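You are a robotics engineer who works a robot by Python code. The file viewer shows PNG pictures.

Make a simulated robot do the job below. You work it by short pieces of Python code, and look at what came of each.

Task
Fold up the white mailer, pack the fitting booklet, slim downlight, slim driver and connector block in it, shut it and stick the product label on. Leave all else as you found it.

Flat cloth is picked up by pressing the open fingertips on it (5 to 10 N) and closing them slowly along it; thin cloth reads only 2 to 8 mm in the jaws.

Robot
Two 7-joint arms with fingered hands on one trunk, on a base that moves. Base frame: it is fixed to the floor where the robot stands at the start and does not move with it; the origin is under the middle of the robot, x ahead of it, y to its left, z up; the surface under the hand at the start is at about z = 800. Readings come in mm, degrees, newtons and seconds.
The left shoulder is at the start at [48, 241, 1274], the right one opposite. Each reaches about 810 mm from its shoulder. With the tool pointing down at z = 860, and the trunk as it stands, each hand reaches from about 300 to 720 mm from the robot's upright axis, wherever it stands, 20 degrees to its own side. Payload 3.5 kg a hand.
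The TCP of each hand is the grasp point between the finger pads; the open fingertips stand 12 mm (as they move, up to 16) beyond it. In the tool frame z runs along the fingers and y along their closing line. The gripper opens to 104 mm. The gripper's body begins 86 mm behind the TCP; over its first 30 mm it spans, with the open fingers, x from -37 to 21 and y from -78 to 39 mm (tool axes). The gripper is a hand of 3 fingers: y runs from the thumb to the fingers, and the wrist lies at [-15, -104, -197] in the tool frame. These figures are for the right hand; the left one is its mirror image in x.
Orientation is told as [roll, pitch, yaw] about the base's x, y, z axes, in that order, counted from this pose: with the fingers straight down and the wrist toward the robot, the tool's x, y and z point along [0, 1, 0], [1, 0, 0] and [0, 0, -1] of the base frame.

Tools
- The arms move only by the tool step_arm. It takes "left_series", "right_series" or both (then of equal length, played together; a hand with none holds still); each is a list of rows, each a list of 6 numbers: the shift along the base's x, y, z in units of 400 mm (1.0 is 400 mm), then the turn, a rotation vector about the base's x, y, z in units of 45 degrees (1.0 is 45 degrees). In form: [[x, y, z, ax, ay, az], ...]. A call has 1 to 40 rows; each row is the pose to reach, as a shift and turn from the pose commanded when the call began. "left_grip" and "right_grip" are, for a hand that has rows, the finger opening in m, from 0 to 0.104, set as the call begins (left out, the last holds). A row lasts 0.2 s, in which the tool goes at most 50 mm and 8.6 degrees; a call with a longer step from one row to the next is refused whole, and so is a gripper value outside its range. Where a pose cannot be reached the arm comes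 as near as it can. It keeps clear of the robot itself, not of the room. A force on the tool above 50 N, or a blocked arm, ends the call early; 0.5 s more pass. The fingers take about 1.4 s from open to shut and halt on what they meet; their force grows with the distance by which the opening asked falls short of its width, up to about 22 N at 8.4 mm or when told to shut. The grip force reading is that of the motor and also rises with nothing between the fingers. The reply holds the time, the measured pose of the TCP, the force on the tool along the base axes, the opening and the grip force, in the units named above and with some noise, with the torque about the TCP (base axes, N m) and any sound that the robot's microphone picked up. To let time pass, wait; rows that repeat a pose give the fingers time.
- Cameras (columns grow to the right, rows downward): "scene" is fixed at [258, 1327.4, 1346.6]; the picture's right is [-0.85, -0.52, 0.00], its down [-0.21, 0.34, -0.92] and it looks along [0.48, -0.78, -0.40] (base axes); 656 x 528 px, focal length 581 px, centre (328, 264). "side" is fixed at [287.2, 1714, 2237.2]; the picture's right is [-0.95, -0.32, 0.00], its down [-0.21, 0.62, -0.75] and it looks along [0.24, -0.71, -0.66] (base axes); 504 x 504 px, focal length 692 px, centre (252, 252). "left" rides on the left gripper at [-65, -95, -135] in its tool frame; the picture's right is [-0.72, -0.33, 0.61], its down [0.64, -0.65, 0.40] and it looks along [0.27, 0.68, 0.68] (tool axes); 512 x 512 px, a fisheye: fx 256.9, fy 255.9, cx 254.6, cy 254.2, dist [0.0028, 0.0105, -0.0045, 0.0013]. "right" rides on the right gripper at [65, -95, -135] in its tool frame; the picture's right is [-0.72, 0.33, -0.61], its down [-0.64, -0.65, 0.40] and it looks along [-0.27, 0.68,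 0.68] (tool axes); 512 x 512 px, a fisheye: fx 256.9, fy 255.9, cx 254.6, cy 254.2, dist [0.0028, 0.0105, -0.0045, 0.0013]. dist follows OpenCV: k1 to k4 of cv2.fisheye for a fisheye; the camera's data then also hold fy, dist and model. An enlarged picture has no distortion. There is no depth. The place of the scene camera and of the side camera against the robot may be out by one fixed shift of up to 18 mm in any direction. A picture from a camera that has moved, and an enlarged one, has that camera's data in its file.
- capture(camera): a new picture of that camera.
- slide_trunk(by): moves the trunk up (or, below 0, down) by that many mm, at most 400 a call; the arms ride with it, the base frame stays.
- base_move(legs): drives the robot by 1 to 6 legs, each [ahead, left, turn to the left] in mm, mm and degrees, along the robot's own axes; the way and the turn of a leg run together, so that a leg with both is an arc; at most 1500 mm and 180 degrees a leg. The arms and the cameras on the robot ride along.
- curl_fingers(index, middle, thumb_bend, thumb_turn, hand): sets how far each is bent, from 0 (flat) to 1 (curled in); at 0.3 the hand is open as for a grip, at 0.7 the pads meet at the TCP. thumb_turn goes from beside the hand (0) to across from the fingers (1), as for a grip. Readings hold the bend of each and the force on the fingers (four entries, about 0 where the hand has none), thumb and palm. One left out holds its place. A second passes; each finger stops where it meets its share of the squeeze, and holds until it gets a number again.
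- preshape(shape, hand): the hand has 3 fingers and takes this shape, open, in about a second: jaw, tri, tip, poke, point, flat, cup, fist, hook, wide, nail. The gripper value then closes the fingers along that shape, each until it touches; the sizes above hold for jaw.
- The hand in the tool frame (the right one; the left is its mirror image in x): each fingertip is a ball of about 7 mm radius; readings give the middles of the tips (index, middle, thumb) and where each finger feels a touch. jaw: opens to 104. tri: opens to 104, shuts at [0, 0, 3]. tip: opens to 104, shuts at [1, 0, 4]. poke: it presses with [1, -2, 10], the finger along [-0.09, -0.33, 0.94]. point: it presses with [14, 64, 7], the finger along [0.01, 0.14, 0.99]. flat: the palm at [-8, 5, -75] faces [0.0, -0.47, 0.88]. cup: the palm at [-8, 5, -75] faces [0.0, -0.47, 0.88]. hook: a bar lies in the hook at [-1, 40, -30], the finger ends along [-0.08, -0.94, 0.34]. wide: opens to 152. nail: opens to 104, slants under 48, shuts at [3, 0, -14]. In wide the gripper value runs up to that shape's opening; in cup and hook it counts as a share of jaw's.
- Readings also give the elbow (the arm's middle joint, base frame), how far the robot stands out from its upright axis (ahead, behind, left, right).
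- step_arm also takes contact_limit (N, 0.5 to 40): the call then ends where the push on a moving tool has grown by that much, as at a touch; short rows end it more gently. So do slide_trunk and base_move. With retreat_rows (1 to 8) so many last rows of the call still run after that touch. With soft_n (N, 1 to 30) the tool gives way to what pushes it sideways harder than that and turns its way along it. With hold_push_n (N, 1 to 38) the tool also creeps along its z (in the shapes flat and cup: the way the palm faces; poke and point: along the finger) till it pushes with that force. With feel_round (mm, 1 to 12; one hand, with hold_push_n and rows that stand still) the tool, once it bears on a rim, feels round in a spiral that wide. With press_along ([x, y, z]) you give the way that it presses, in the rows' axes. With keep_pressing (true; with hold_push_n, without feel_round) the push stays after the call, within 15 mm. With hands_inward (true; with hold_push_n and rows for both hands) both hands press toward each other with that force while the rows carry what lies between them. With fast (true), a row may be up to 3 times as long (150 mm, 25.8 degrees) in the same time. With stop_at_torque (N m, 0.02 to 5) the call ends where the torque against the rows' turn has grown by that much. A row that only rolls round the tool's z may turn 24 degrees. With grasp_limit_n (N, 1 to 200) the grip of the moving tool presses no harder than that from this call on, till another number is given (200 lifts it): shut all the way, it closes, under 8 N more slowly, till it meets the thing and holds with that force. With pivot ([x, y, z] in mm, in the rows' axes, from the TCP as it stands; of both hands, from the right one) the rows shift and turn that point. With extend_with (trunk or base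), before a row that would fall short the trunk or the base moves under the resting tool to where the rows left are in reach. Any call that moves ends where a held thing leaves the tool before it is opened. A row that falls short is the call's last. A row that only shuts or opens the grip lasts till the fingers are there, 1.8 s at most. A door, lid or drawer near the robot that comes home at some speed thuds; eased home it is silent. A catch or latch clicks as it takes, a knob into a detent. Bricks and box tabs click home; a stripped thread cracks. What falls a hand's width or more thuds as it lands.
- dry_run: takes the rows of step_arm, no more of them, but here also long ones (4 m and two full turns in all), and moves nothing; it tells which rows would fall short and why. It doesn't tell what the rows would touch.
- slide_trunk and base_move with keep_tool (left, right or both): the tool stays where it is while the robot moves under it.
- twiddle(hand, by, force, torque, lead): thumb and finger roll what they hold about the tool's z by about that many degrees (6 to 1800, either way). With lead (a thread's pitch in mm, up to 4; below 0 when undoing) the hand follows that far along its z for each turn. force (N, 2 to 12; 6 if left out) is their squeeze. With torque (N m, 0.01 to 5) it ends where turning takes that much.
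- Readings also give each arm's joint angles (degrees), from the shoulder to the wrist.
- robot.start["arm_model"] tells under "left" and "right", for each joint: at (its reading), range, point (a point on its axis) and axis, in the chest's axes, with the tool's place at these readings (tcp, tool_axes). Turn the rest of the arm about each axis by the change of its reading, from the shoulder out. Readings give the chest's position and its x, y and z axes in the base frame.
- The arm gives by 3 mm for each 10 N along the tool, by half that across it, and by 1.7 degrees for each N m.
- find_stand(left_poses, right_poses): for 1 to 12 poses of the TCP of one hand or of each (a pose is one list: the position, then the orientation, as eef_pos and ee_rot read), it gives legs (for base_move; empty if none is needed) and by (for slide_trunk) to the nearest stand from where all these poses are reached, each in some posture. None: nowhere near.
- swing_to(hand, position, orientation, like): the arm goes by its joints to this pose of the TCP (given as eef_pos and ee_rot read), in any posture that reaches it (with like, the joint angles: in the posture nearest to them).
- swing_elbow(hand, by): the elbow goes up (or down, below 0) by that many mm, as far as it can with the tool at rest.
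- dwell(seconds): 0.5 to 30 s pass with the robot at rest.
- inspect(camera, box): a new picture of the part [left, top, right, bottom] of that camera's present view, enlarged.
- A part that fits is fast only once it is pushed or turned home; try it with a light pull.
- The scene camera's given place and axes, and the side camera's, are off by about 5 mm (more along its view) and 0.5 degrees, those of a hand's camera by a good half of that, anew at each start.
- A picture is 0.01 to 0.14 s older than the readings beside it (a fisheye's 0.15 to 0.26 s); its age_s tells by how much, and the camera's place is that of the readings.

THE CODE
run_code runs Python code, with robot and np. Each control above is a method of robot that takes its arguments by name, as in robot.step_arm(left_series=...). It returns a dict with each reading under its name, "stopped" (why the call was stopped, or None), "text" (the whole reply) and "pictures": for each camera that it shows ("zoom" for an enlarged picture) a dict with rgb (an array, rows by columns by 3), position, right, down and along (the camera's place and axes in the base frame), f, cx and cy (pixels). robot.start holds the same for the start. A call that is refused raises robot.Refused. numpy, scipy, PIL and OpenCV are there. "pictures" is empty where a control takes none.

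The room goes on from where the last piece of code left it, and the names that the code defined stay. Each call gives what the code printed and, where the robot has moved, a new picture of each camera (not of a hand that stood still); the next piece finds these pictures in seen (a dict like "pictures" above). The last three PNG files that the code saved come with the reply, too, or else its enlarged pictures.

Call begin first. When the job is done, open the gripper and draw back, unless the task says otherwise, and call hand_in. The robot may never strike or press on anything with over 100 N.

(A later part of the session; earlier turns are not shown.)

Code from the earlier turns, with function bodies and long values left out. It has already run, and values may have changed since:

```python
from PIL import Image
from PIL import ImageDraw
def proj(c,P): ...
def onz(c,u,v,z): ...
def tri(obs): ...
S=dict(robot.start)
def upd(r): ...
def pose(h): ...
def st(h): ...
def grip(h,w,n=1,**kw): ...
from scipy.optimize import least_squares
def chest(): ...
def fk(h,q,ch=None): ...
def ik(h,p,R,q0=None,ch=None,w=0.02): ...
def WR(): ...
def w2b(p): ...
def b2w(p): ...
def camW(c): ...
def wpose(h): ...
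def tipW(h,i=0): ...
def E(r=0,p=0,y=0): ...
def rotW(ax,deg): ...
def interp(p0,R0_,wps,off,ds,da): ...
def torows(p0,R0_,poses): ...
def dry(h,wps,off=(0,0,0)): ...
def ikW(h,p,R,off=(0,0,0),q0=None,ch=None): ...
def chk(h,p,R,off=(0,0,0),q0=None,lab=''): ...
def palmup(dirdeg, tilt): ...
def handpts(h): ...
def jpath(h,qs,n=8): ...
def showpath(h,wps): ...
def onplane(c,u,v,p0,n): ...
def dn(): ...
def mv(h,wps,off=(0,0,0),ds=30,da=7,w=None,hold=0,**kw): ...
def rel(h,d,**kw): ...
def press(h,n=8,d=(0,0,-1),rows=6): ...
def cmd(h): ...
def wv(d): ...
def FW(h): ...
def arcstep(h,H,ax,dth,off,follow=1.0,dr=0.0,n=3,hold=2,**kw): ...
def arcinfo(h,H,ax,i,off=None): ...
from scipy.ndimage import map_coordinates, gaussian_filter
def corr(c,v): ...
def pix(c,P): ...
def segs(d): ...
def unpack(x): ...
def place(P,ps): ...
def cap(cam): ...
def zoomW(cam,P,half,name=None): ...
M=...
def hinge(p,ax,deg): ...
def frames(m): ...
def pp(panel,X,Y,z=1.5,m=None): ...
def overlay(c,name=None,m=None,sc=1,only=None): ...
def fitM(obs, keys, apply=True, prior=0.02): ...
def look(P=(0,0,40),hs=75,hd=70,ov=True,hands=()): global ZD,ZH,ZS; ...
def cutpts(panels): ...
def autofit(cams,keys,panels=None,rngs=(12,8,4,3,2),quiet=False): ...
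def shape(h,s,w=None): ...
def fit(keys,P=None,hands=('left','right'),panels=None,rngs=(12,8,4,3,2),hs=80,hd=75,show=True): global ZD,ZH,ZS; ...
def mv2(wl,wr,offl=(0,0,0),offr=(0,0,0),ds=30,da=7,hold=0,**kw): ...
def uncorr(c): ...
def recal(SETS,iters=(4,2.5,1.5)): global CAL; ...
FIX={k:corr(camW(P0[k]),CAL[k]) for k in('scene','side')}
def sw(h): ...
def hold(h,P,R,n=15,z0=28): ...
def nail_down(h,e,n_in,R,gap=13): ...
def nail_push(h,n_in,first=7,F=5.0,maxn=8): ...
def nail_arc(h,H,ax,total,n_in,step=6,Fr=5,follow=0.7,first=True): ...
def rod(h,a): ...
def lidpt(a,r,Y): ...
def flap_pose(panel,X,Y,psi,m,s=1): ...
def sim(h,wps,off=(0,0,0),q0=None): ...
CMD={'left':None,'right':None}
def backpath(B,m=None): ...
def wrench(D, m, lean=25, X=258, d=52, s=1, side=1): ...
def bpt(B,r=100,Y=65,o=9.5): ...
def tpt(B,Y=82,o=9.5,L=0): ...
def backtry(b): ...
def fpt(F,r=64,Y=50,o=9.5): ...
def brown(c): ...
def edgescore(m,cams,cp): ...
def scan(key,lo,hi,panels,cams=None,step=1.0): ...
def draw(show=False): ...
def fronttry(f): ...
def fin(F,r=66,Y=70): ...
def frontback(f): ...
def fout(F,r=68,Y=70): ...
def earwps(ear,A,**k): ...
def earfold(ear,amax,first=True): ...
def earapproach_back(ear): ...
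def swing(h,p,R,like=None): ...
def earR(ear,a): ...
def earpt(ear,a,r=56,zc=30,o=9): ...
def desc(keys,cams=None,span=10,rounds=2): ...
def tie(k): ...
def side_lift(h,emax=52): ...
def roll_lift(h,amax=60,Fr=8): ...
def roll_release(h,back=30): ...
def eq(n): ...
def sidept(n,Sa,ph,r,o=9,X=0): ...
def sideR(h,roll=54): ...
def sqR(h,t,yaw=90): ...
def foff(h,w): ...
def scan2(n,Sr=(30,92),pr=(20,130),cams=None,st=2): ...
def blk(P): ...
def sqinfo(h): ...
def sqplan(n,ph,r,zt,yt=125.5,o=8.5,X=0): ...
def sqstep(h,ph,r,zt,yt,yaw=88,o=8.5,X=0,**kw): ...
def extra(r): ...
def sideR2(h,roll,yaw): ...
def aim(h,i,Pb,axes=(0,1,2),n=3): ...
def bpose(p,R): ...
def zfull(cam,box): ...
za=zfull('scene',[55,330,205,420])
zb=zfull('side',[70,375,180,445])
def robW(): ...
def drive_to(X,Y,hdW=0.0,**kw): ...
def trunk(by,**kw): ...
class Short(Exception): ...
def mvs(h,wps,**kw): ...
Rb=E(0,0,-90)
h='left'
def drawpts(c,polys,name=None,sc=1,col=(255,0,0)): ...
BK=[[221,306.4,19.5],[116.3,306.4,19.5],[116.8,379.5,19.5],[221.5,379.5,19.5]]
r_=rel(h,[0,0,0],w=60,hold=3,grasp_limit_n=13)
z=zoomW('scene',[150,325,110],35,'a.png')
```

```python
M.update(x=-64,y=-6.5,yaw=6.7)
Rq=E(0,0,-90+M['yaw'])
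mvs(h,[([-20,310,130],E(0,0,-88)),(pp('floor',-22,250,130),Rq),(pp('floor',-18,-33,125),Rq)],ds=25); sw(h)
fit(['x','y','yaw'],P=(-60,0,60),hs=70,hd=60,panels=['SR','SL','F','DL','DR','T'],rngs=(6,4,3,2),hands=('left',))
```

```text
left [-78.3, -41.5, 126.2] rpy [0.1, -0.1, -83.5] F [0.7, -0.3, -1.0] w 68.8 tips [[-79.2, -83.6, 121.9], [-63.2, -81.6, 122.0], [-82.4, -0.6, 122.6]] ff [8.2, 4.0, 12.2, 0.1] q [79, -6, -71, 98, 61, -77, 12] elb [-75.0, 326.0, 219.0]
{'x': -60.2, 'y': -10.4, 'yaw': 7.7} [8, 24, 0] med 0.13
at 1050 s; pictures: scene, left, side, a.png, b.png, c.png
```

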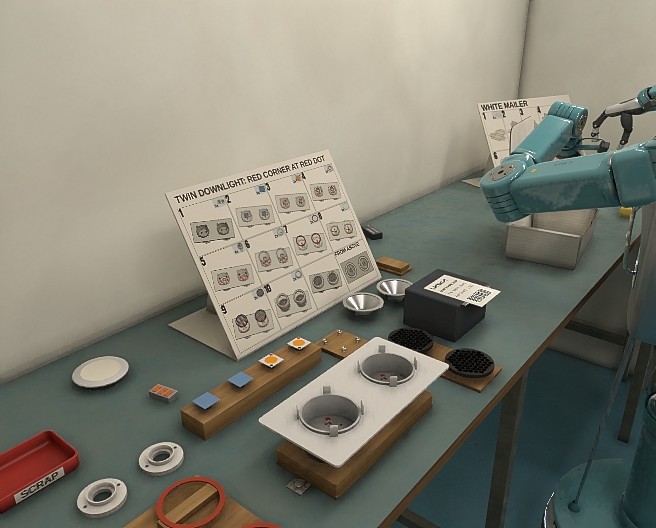

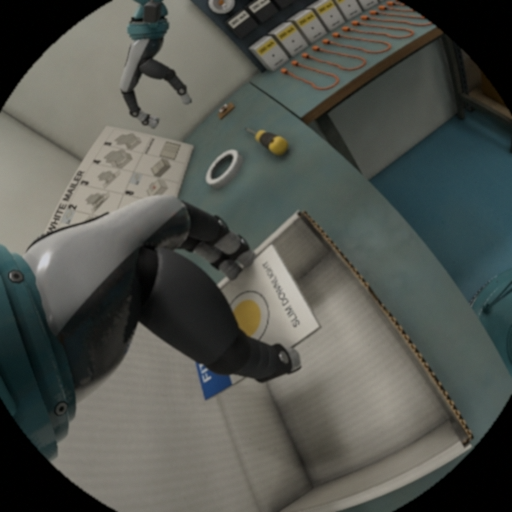

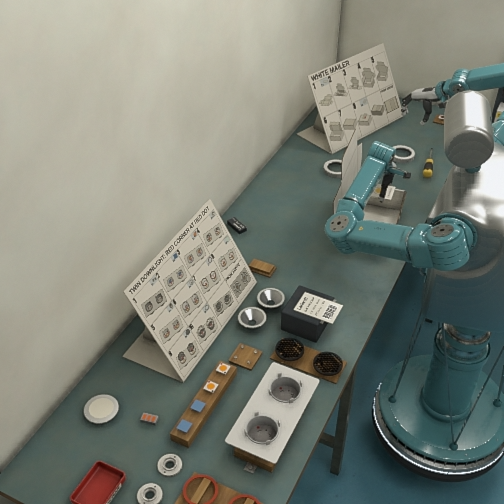

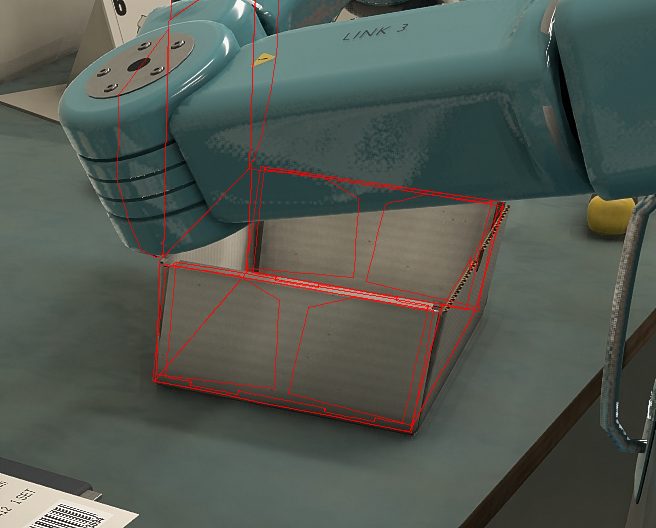

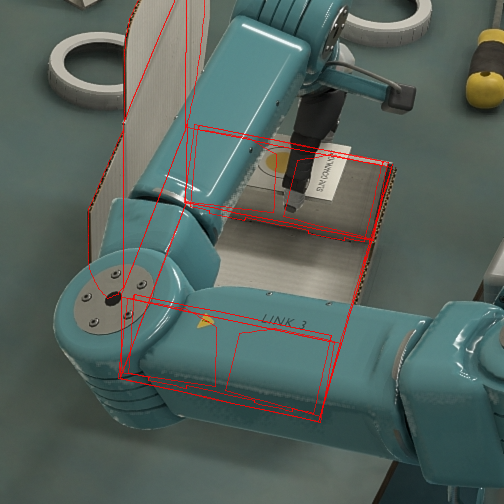

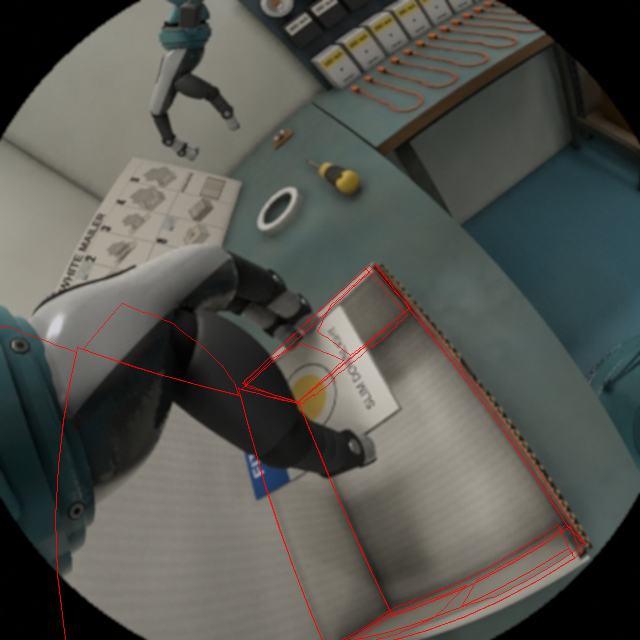

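```python
M.update(x=-65,y=-6.5,yaw=6.7)
mvs(h,[(pp('floor',-16,-33,35),Rq)],ds=12); sw(h)
r_=mv(h,[(pp('floor',-16,-33,5),Rq)],ds=3,contact_limit=2); sw(h)
r_=rel(h,[0,0,1],w=84,hold=4,grasp_limit_n=200); print(extra(r_)); sw(h)
mvs(h,[(pp('floor',-16,-33,130),Rq)],ds=15); sw(h)
```

```text
left [-75.1, -40.9, 33.8] rpy [0.1, -0.2, -83.5] F [0.3, -0.4, -0.8] w 68.8 tips [[-76.0, -82.9, 29.5], [-60.1, -81.0, 29.7], [-79.3, 0.0, 30.2]] ff [8.2, 4.0, 12.2, 0.1] q [79, -2, -87, 94, 60, -60, 14] elb [-73.0, 345.0, 215.0]
STOP: stopped in row 9 (left hand): the force on the tool changed by as much as was asked; the commanded pose now li
left [-76.4, -42.4, 15.6] rpy [0.2, -0.1, -83.2] F [-0.3, 0.4, 0.3] w 70.0 tips [[-77.9, -84.0, 11.2], [-61.1, -82.5, 11.4], [-82.3, -1.1, 13.1]] ff [8.0, 4.7, 12.0, 0.1] q [77, -2, -88, 93, 58, -58, 13] elb [-77.0, 343.0, 202.0]
[]
left [-76.9, -41.0, 16.3] rpy [0.2, -0.1, -83.2] F [0.0, -0.9, -0.3] w 83.9 tips [[-77.1, -89.6, 12.2], [-59.5, -88.2, 12.2], [-82.6, 7.3, 12.8]] ff [0.0, 0.0, 0.0, 0.0] q [77, -2, -88, 93, 58, -58, 13] elb [-77.0, 343.0, 202.0]
left [-78.0, -41.1, 128.5] rpy [0.2, -0.1, -83.2] F [1.2, 0.5, -0.3] w 84.0 tips [[-78.2, -89.7, 124.4], [-60.6, -88.3, 124.4], [-84.2, 8.8, 125.3]] ff [0.1, 0.1, 0.0, 0.0] q [97, -3, -86, 98, 74, -59, 20] elb [-54.0, 341.0, 303.0]
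at 1057 s; pictures: scene, left, side
```

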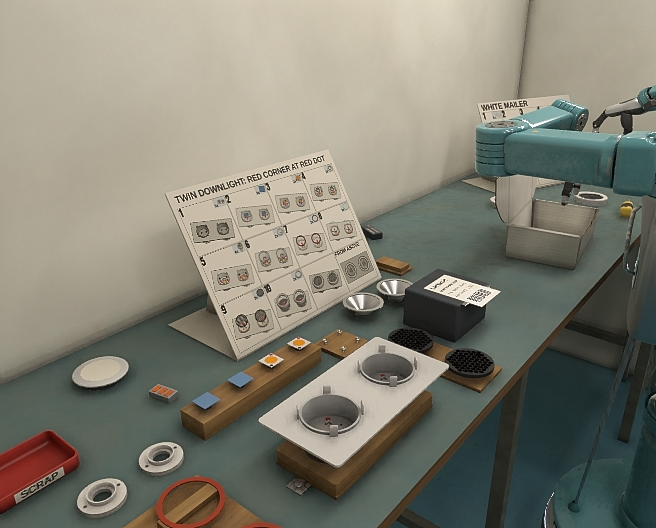

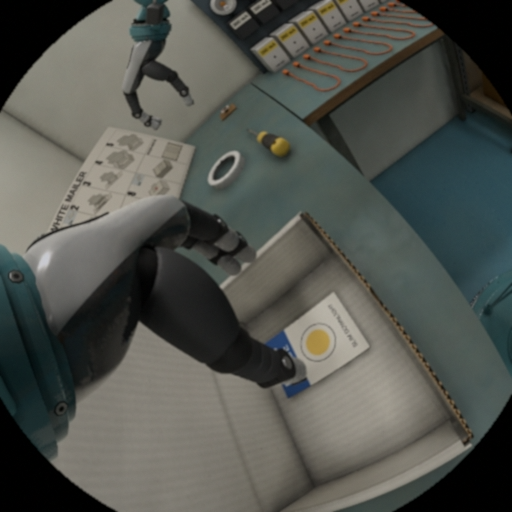

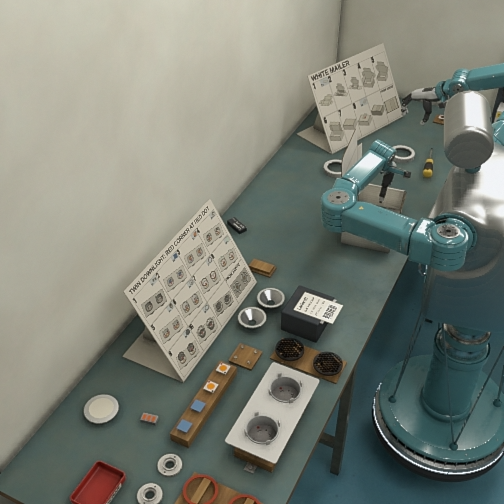

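```python
C=[]
for a,b in[((452,303),(336,263)),((539,334),(405,278)),((500,364),(393,309)),((411,332),(322,292))]:
    p,e=tri([(za,*a),(zb,*b)]); print(p.round(1),np.round(e,1)); C.append(p)
C=np.array(C); print('conn',C.mean(0),np.linalg.norm(C[0]-C[1]),np.linalg.norm(C[1]-C[2]),np.degrees(np.arctan2(*(C[0]+C[3]-C[1]-C[2])[[1,0]])))
p,e=tri([(za,198,244),(zb,142,243)]); print('downlight',p.round(1),e); DLc=p
print([onz(zb,u,v,p[2]).round(1).tolist() for u,v in[(63,255),(223,235),(155,181),(130,308)]])
print('conn bottom',tri([(za,500,391),(zb,391,322)]))
sc=FIX['scene']; sd=FIX['side']
for nm,a,b in[('bar near end top',(203,424),(186,432)),('bar end L',(181,411),(171,432)),('fixture far-left',(258,420),(224,444)),('fixture near-left',(334,469),(268,465)),('fix near right',(449,367),(320,376)),('white part',(161,456),(170,463)),('scrap',(52,431),(107,462))]:
    p,e=tri([(sc,*a),(sd,*b)]); print(nm,p.round(0),np.round(e,1))
rp,_=robW()
sim('right',[([rp[0]+410,rp[1]-520,300],E(0,-25,-10)),([rp[0]+430,rp[1]-450,390],E(0,-40,0))])
sim('left',[([-90,150,200],E(0,-5,-60)),([rp[0]+420,rp[1]+250,330],E(0,-15,-25))])
```

```text
[196.6 951.4  12.2] [0.1 0.1]
[158.7 942.8  11.5] [0.1 0.1]
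[153.  963.2  13.4] [0.1 0.1]
[192.8 970.8  12.7] [0.1 0.1]
conn [175.27884936 957.02599237  12.47113462] 38.828573702535195 21.290379167894656 11.775519122753758
downlight [295.3 989.4  15.4] [0.15007737123721232, 0.15007737123721965]
[[328.5, 1014.6, 15.4], [259.4, 965.3, 15.4], [313.2, 952.4, 15.4], [276.5, 1026.0, 15.4]]
conn bottom (array([154.99485367, 963.67649492,   1.35617054]), [0.2126885321218268, 0.21268853212192335])
bar near end top [ 78. 956.   4.] [6.7 6.7]
bar end L [101. 979.  26.] [2. 2.]
fixture far-left [-45. 974.  77.] [3.3 3.3]
fixture near-left [-152.  962.   52.] [5.4 5.4]
fix near right [-157.  683.   51.] [1.9 1.9]
white part [  66. 1041.    8.] [1.3 1.3]
scrap [ 181. 1120.   41.] [2.4 2.4]
[ -34. -369.  300.] [  0. -25. -10.] err 0.0 0.0 q [ 54. 137. -48. 126.  97. -15.  26.] elb [-484. -312.  490.] wr [-212. -353.  435.]
[ -14. -299.  390.] [  0. -40.   0.] err 0.0 0.0 q [ 62. 136. -39. 130.  99. -11.  25.] elb [-501. -313.  473.] wr [-221. -314.  474.]
[-90 150 200] [  0.  -5. -60.] err 0.0 0.0 q [101.  34. -74. 140.  71. -71.  50.] elb [-84. 532. 333.] wr [-138.  263.  387.]
[-24. 401. 330.] [  0. -15. -25.] err 0.0 0.0 q [113.  82. -59. 136.  94. -74.  35.] elb [-285.  683.  353.] wr [-156.  479.  494.]
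at 1057 s; pictures: none, as the robot has not moved
```

```python
mvs('left',[([-100,60,150],E(0,0,-75)),([-90,250,200],E(0,-5,-55))]); sw('left')
mvs('left',[([rp[0]+420,rp[1]+250,330],E(0,-15,-25))]); sw('left')
mvs('right',[([rp[0]+410,rp[1]-500,300],E(0,-10,-10)),([rp[0]+410,rp[1]-460,370],E(0,-15,0))]); sw('right')
print(S['stands out'])
```

```text
>> left hand out of reach, approached as far as the arm can: row 10 (row 10: joint 4 at its end (1 is at the shoulder); short by 28.0 mm and 3.0 degrees)
Traceback (most recent call last):
  File "code145", line 1, in <module>
    mvs('left',[([-100,60,150],E(0,0,-75)),([-90,250,200],E(0,-5,-55))]); sw('left')
    ~~~^^^^^^^^^^^^^^^^^^^^^^^^^^^^^^^^^^^^^^^^^^^^^^^^^^^^^^^^^^^^^^^^^
  File "code138", line 4, in mvs
    if r['stopped'] or 'short by' in r['text']: raise Short(str(r['stopped']))
                                                ^^^^^^^^^^^^^^^^^^^^^^^^^^^^^^
Short: None
at 1060 s; pictures: scene, left, side
```

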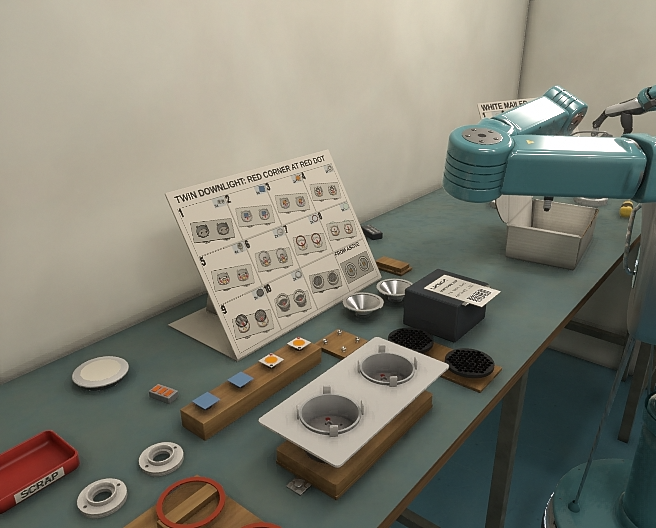

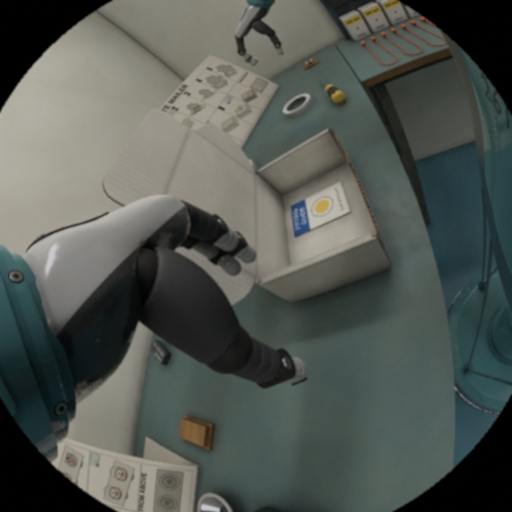

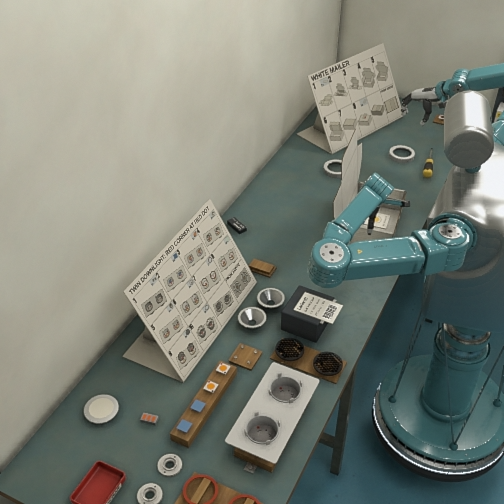

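```python
sw('left')
p,R=cmd('left')
sim('left',[([-70,230,270],E(0,0,-60)),([-30,320,310],E(0,-5,-45)),([0,400,330],E(0,-10,-30))])
mvs('left',[([-70,230,270],E(0,0,-60)),([-30,320,310],E(0,-5,-45)),([0,400,330],E(0,-10,-30))]); sw('left')
mvs('right',[([rp[0]+410,rp[1]-500,300],E(0,-10,-10)),([rp[0]+410,rp[1]-460,370],E(0,-15,0))]); sw('right')
print(S['stands out'])
```

```text
left [-93.8, 196.4, 185.3] rpy [-0.1, -3.4, -60.8] F [-0.1, 0.4, -0.2] w 84.0 tips [[-75.5, 151.3, 184.0], [-59.7, 159.3, 184.0], [-118.5, 240.0, 179.2]] ff [0.1, 0.1, 0.0, 0.0] q [101, 45, -77, 144, 74, -67, 43] elb [-118.0, 580.0, 332.0]
[-70 230 270] [  0.   0. -60.] err 0.0 0.0 q [110.  47. -66. 133.  97. -75.  31.] elb [-130.  591.  372.] wr [-109.  328.  467.]
[-30 320 310] [  0.  -5. -45.] err 0.0 0.0 q [112.  64. -62. 129. 100. -77.  27.] elb [-197.  647.  367.] wr [-105.  416.  497.]
[  0 400 330] [  0. -10. -30.] err 0.0 0.0 q [112.  75. -61. 126.  97. -77.  26.] elb [-252.  673.  358.] wr [-111.  482.  506.]
left [0.8, 402.5, 329.0] rpy [0.1, -9.8, -29.6] F [-0.4, -0.3, -0.7] w 84.0 tips [[39.7, 373.5, 333.1], [49.1, 388.6, 333.2], [-42.0, 426.5, 317.4]] ff [0.0, 0.1, 0.0, 0.1] q [112, 76, -61, 126, 96, -77, 26] elb [-257.0, 673.0, 361.0]
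right [-35.0, -309.2, 370.2] rpy [-0.3, -15.2, 0.5] F [0.3, -0.1, 0.7] w 59.1 tips [[1.5, -302.7, 375.2], [1.8, -320.7, 375.9], [-70.5, -309.9, 357.6]] ff [0.1, 0.0, 0.0, 0.0] q [53, 129, -24, 117, 120, -46, 8] elb [-463.0, -332.0, 480.0]
[510.0, 240.0, 596.0, 552.0]
at 1065 s; pictures: scene, right, left, side
```

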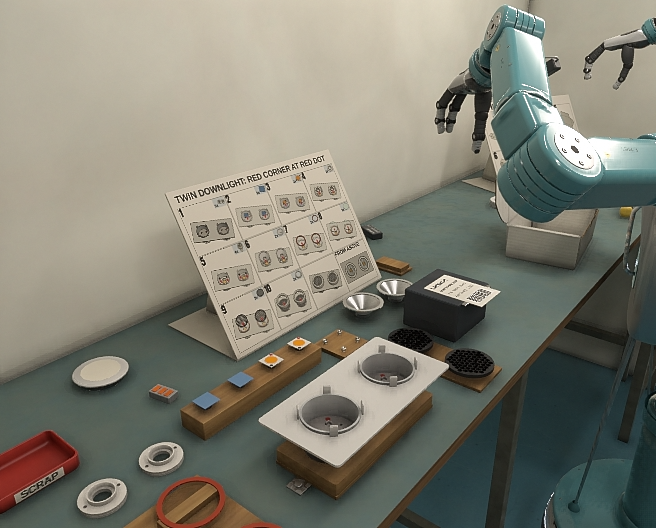

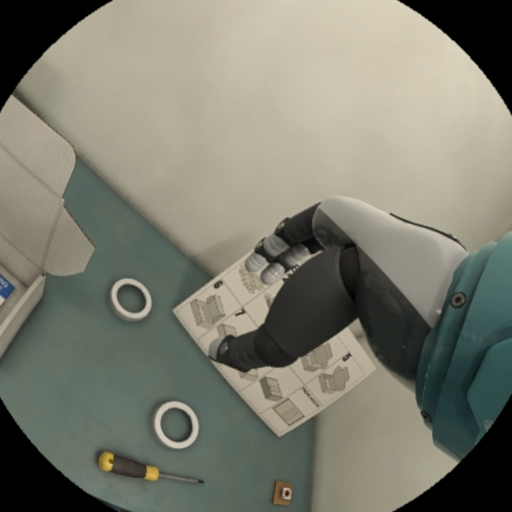

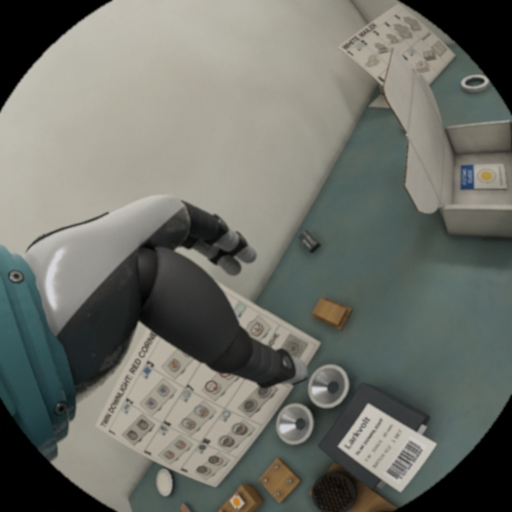

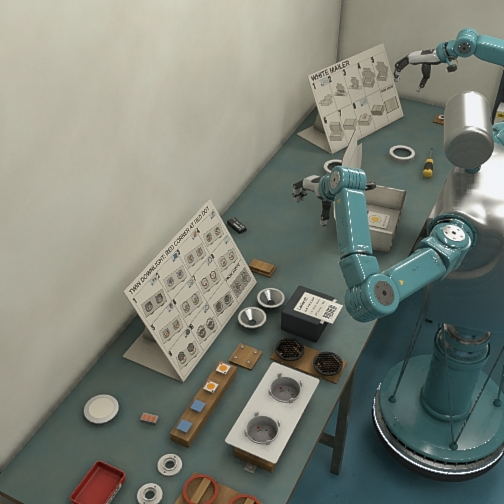

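```python
PARK={h:np.array(S[h+'_joint angles']) for h in('left','right')}
drive_to(-520,150); drive_to(-520,750); drive_to(-430,750); sw('left'); sw('right')
Rd=E(0,0,0)
sim('left',[([150,990,200],E(0,-5,-10)),([295,989,90],Rd),([295,989,15],Rd),([175,957,10],E(0,0,-78)),([175,957,10],E(0,0,12))])
z=zoomW('left',[240,980,10],60,'a.png')
```

```text
stop None [] (array([-522.57249973,  150.17537258]), 0.09999999999999964) chest [-449.  149.  329.]
stop None [] (array([-516.36157141,  745.78155486]), -0.20000000000000018) chest [-446.  747.  329.]
stop None [] (array([-427.21179508,  748.94499941]), 0.20000000000000018) chest [-360.  751.  329.]
left [11.1, 1009.7, 328.0] rpy [-0.1, -9.8, -29.0] F [-0.4, 0.2, 0.3] w 84.0 tips [[50.4, 981.1, 332.1], [59.5, 996.2, 332.2], [-31.9, 1033.2, 316.4]] ff [0.0, 0.0, 0.0, 0.1] q [112, 76, -61, 126, 96, -77, 26] elb [-246.0, 1278.0, 354.0]
right [-14.4, 297.2, 367.9] rpy [-0.2, -15.1, 1.1] F [-0.7, -0.4, -0.5] w 59.1 tips [[22.0, 304.0, 372.9], [22.5, 286.1, 373.5], [-49.8, 296.1, 355.3]] ff [0.1, 0.1, 0.0, 0.0] q [53, 129, -24, 116, 120, -46, 8] elb [-440.0, 270.0, 476.0]
[150 990 200] [ -0.  -5. -10.] err 0.0 0.0 q [ 99.  56. -75. 110.  64. -72.  45.] elb [-151. 1227.  324.] wr [  33. 1026.  387.]
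[295 989  90] [0. 0. 0.] err 0.0 0.0 q [ 92.  29. -80.  59.  60. -59.  34.] elb [ -67. 1114.  287.] wr [ 190. 1004.  287.]
[295 989  15] [0. 0. 0.] err 0.0 0.0 q [ 86.  27. -81.  53.  58. -51.  35.] elb [ -69. 1101.  253.] wr [ 191. 1004.  212.]
[175 957  10] [  0.   0. -78.] err 0.0 0.0 q [ 74.  34. -60.  62.  96. -71. -62.] elb [-101. 1140.  217.] wr [ 168. 1062.  207.]
[175 957  10] [ 0.  0. 12.] err 0.0 0.0 q [ 53.  28. -42.  96.  19. -86.  50.] elb [-144. 1115.  133.] wr [ 70. 950. 207.]
at 1071 s; pictures: scene, right, left, side, a.png
```

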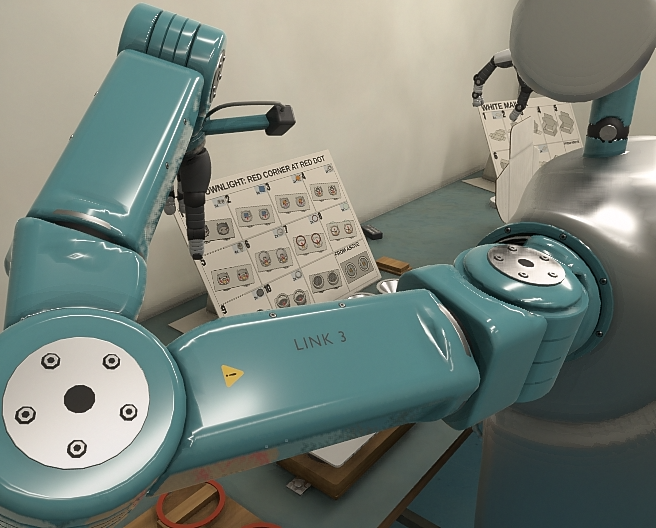

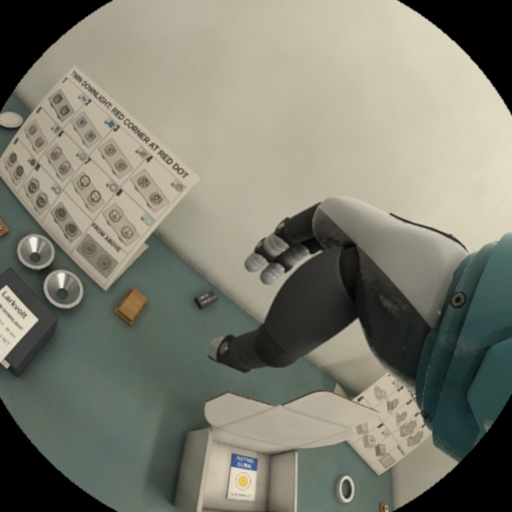

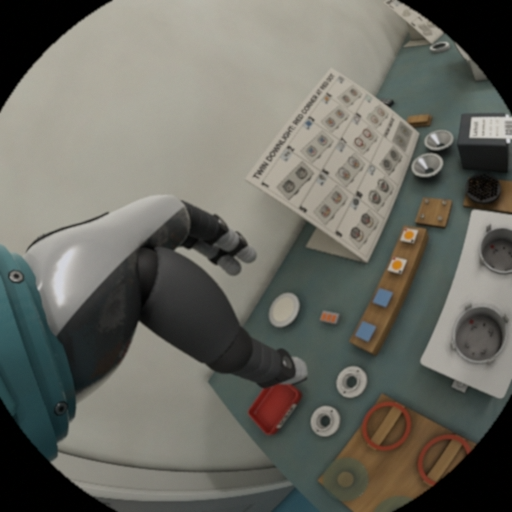

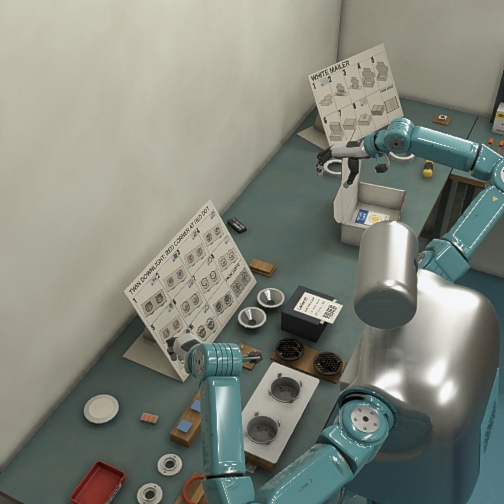

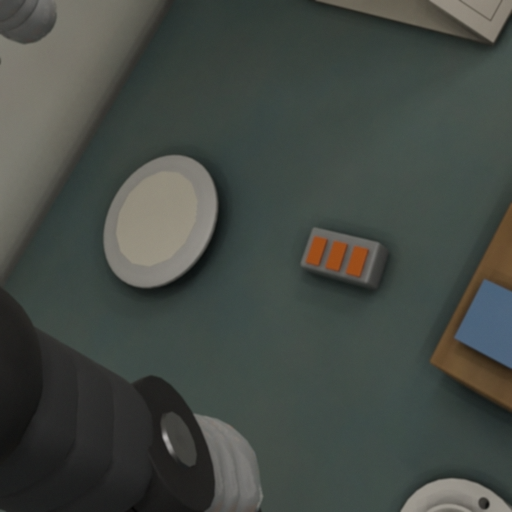

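```python
h='left'; Rd=E(0,0,-25)
mvs(h,[([150,995,200],E(0,-5,-25)),([293,989,80],Rd)],w=102); sw(h)
def circ(c,r,n=24): return [[c[0]+r*np.cos(a),c[1]+r*np.sin(a),c[2]] for a in np.linspace(0,2*np.pi,n,endpoint=False)]
z=zoomW(h,[295,989,15],110); drawpts(z,[circ([295.3,989.4,15],42.5)],'a.png',1.3)
z2=zoomW('side',[295,989,30],30); drawpts(z2,[circ([295.3,989.4,15],42.5)]+[[tipW(h,i)] for i in range(3)],'b.png')
```

```text
left [291.3, 989.6, 79.4] rpy [0.1, 0.1, -25.0] F [0.0, 0.5, -0.2] w 96.4 tips [[339.8, 959.7, 76.5], [348.9, 974.8, 75.6], [238.4, 1013.9, 77.6]] ff [0.0, 0.0, 0.0, 0.0] q [91, 29, -76, 50, 81, -54, -7] elb [-67.0, 1114.0, 281.0]
at 1075 s; pictures: scene, left, side, a.png, b.png
```

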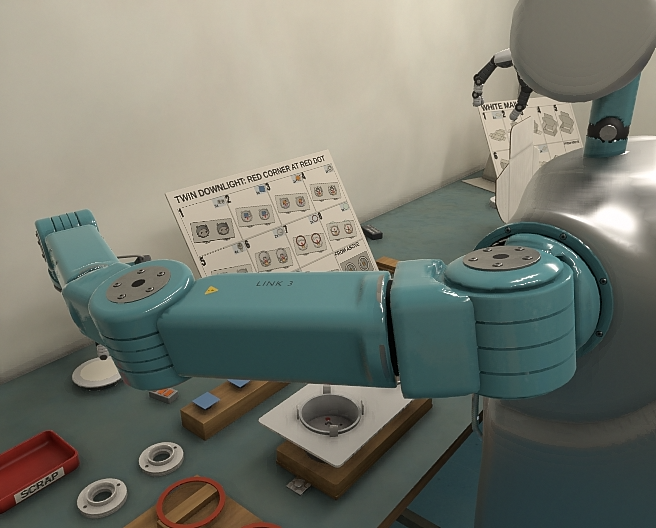

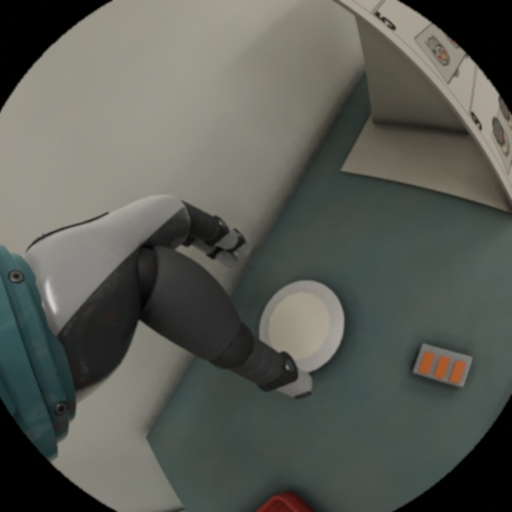

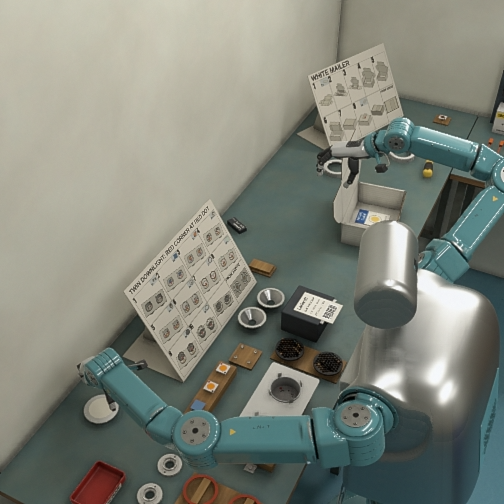

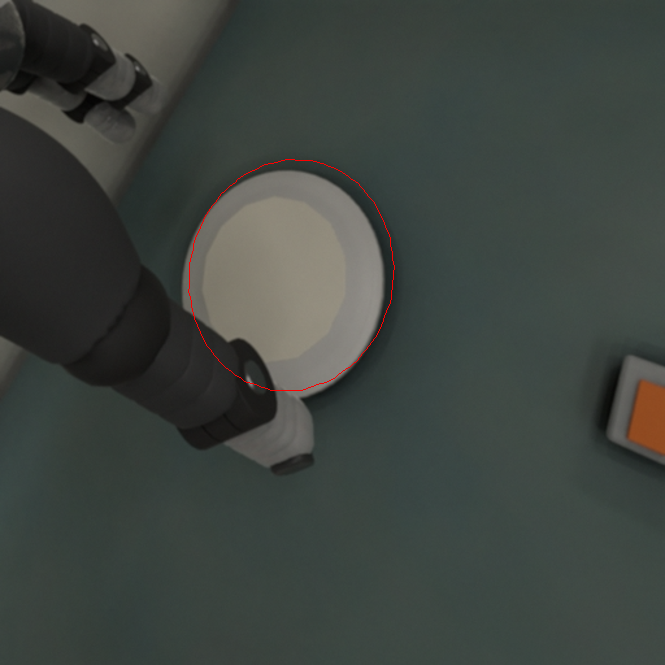

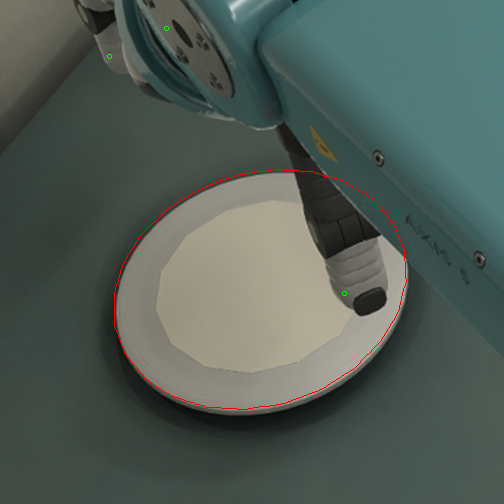

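```python
z=zoomW(h,[295,992,15],110)
g=gaussian_filter(z['rgb'][...,0].astype(float),1.0); u0,v0=proj(z,[295,993,15]); Q=[]
for a in np.radians(np.arange(0,360,8)):
    s=np.arange(55,115,0.5); f=map_coordinates(g,[v0+s*np.sin(a),u0+s*np.cos(a)],order=1); gr=f[:-4]-f[4:]; j=gr.argmax()
    if gr[j]>12 and f[j]>70: Q.append(onz(z,u0+s[j+2]*np.cos(a),v0+s[j+2]*np.sin(a),14)[:2])
Q=np.array(Q); s=least_squares(lambda x:np.linalg.norm(Q-x[:2],axis=1)-x[2],[295,992,42],loss='cauchy',f_scale=0.7); print(len(Q),s.x.round(1))
drawpts(z,[circ([*s.x[:2],14],s.x[2])],'a.png',1.3); DLc=s.x[:2]
```

```text
44 [296.9 994.4  42.2]
at 1075 s; pictures: a.png
```

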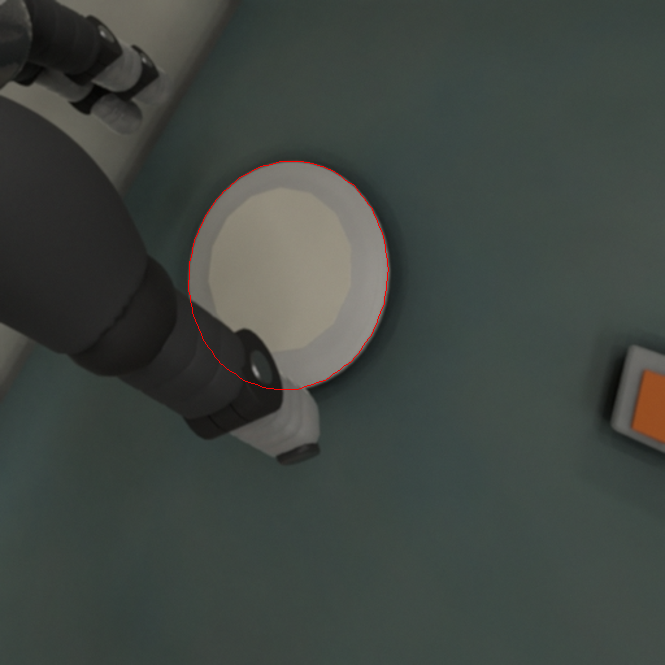

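```python
o=np.array([1.2,0,0])
mvs(h,[([DLc[0],DLc[1],38],Rd)],off=o,ds=12,hold=2,w=104); sw(h)
p=wpose(h)[0]+Rd@o; d=np.array([*(DLc-p[:2]),0]); print(d)
CMD[h]=None
r_=rel(h,d+[0,0,15.0-p[2]],ds=3,contact_limit=2,hold=1); sw(h)
if r_['stopped'] is None:
    r_=rel(h,[0,0,0],w=70,hold=8,grasp_limit_n=13); sw(h); print(S.get('left_touch'))
z=zoomW(h,[295,992,15],130,'a.png')
```

```text
left [299.0, 992.9, 39.4] rpy [0.1, 0.1, -24.8] F [-0.8, -0.4, 0.6] w 101.6 tips [[348.9, 963.6, 36.9], [356.6, 978.5, 35.3], [246.2, 1017.4, 38.3]] ff [0.0, 0.0, 0.0, 0.0] q [87, 26, -75, 43, 82, -50, -12] elb [-64.0, 1098.0, 261.0]
[-2.52552473  0.38715191  0.        ]
left [295.2, 991.7, 13.2] rpy [0.2, 0.1, -24.8] F [0.2, 0.4, -0.2] w 101.6 tips [[345.1, 962.4, 10.7], [352.9, 977.3, 9.1], [242.4, 1016.2, 12.1]] ff [0.1, 0.0, 0.1, 0.0] q [84, 25, -74, 42, 81, -48, -13] elb [-67.0, 1092.0, 249.0]
left [295.2, 991.8, 13.3] rpy [0.2, 0.1, -24.8] F [-0.5, 0.1, -0.1] w 75.2 tips [[328.4, 970.4, 9.3], [338.1, 984.8, 9.5], [254.9, 1010.5, 9.2]] ff [6.3, 2.9, 9.6, 0.0] q [84, 25, -74, 42, 81, -48, -13] elb [-67.0, 1092.0, 249.0]
[[-4.8, 38.9, -8.0], [11.2, 37.1, 4.5], [-0.1, -40.4, -0.6]]
at 1081 s; pictures: scene, left, side, a.png
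```

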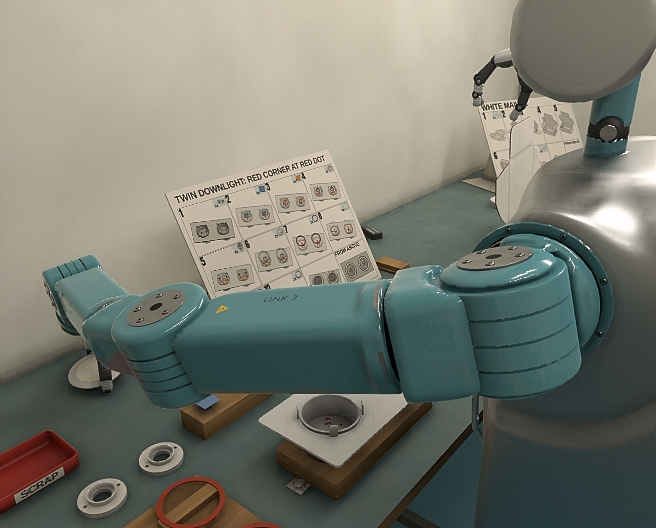

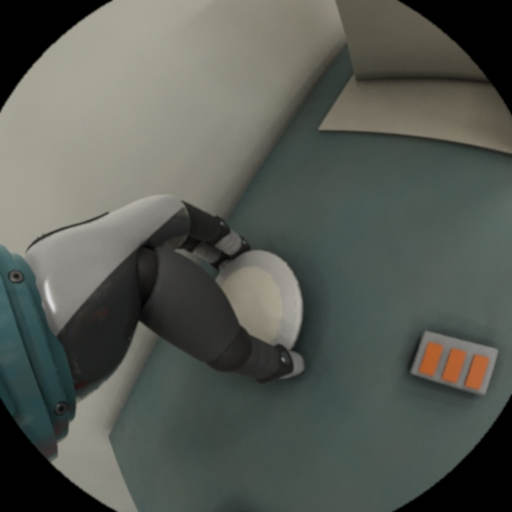

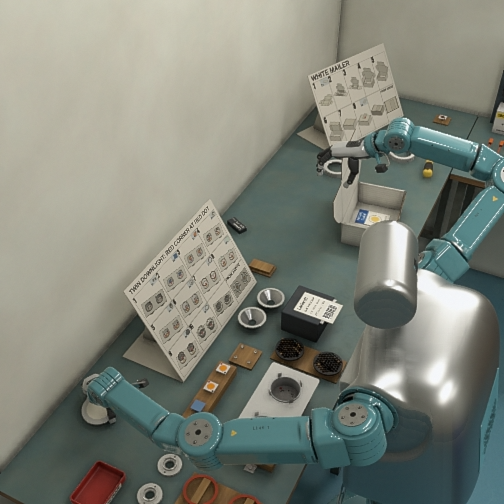

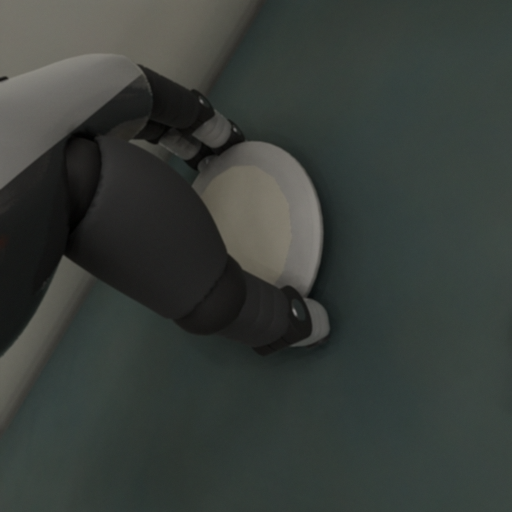

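```python
mvs(h,[([293,992,35],Rd)],ds=4,hold=4); sw(h); print(S.get('left_touch'))
upd(robot.dwell(seconds=1.5)); sw(h); print(S.get('left_touch'))
z=zoomW(h,[295,992,35],130,'a.png'); z=zoomW('scene',[295,992,35],35,'b.png')
```

```text
left [293.6, 993.8, 35.7] rpy [-0.2, -0.5, -25.5] F [0.1, -0.7, -0.6] w 73.9 tips [[325.9, 971.3, 31.6], [337.4, 987.0, 32.4], [251.2, 1012.2, 30.5]] ff [2.9, 2.5, 5.7, 0.0] q [86, 27, -74, 46, 81, -50, -12] elb [-69.0, 1107.0, 255.0]
[[-5.1, 38.1, -8.5], [10.3, 36.0, 4.5], [0.1, -41.5, 0.3]]
left [293.1, 993.6, 36.8] rpy [-0.2, -0.5, -25.5] F [0.4, -0.2, -1.1] w 74.1 tips [[325.4, 971.0, 32.7], [337.0, 986.7, 33.5], [250.8, 1012.0, 31.6]] ff [3.7, 2.9, 6.7, 0.1] q [86, 27, -74, 46, 81, -50, -11] elb [-67.0, 1106.0, 259.0]
[[-5.2, 36.6, -7.4], [11.2, 37.1, 4.5], [-0.4, -41.3, 0.4]]
at 1085 s; pictures: scene, left, side, a.png, b.png
```

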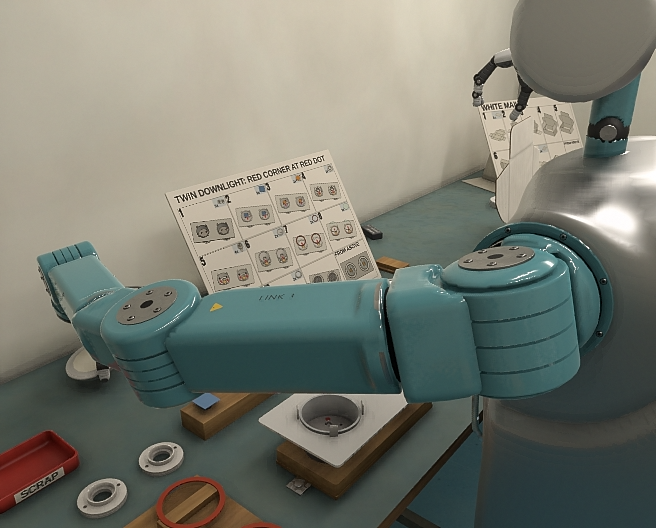

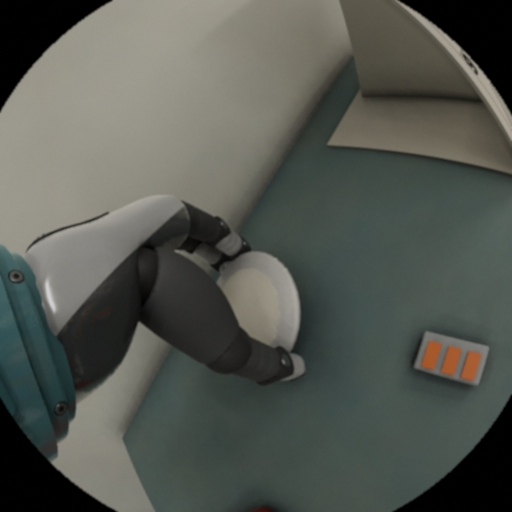

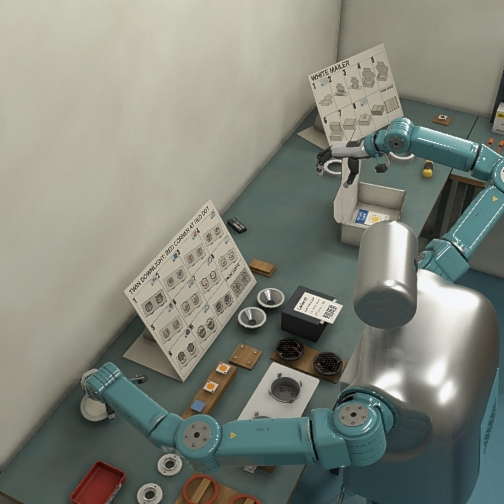

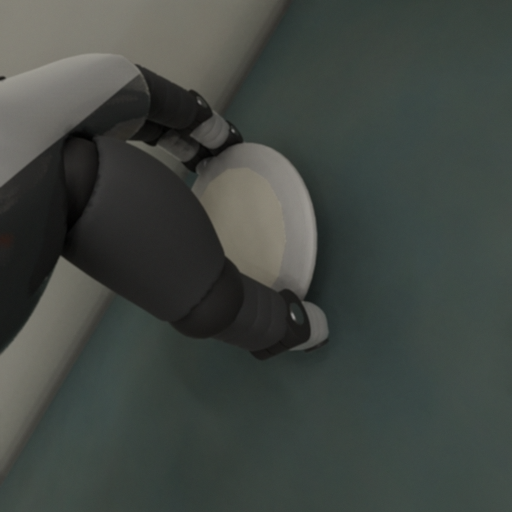

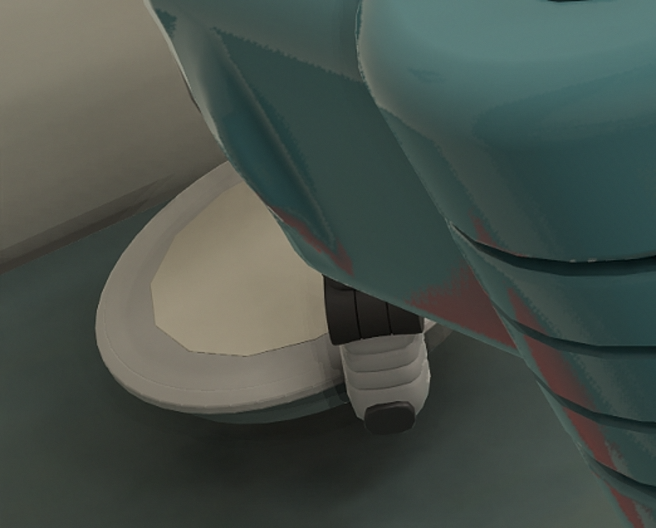

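```python
r_=mv(h,[([294,993,13.5],Rd)],ds=2.5,contact_limit=2.5,hold=1); sw(h)
r_=rel(h,[0,0,0],w=84,hold=3); r_=rel(h,[0,0,0],w=104,hold=4); print(extra(r_)); sw(h)
mvs(h,[([294,993,60],Rd)],ds=8,hold=2); upd(robot.dwell(seconds=0.6))
def fitdisc(h,c0,zr=14,name='a.png'):
    z=zoomW(h,[c0[0],c0[1],zr],115); g=gaussian_filter(z['rgb'][...,0].astype(float),1.0); Q=[]
    for a in np.radians(np.arange(0,360,8)):
        s=np.arange(30,56,0.15); P=np.stack([c0[0]+s*np.cos(a),c0[1]+s*np.sin(a),zr+0*s],1); uv=pix(z,P)
        f=map_coordinates(g,[uv[:,1],uv[:,0]],order=1); gr=f[:-6]-f[6:]; j=gr.argmax()
        if gr[j]>12 and f[j]>65: Q.append(P[j+3,:2])
    Q=np.array(Q); s=least_squares(lambda x:np.linalg.norm(Q-x[:2],axis=1)-x[2],[*c0[:2],42],loss='cauchy',f_scale=0.7); print(len(Q),s.x.round(1))
    drawpts(z,[circ([*s.x[:2],zr],s.x[2])],name,1.3); return s.x[:2]
DLc=fitdisc(h,[295,997]); sw(h)
```

```text
left [293.8, 994.7, 15.7] rpy [-0.0, -0.3, -25.3] F [-0.9, -0.3, 1.0] w 71.5 tips [[325.6, 973.3, 11.2], [335.5, 987.2, 12.4], [251.8, 1013.4, 12.5]] ff [5.7, 4.1, 10.2, 0.0] q [84, 26, -73, 42, 81, -48, -14] elb [-68.0, 1100.0, 249.0]
[]
left [293.8, 994.6, 15.7] rpy [-0.1, -0.4, -25.4] F [0.3, 1.0, 0.0] w 97.2 tips [[343.6, 964.2, 13.6], [352.1, 979.0, 12.1], [240.4, 1020.9, 13.0]] ff [0.0, 0.0, 0.1, 0.0] q [84, 26, -73, 42, 81, -48, -14] elb [-68.0, 1100.0, 249.0]
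38 [ 293.3 1005.8   41.8]
left [294.0, 993.3, 60.1] rpy [0.1, 0.1, -24.9] F [0.3, -0.7, -0.1] w 97.2 tips [[344.0, 963.4, 57.5], [352.4, 978.3, 56.0], [240.3, 1019.2, 57.9]] ff [0.0, 0.1, 0.1, 0.1] q [88, 28, -75, 46, 81, -52, -10] elb [-68.0, 1107.0, 271.0]
at 1093 s; pictures: scene, left, side, a.png
```

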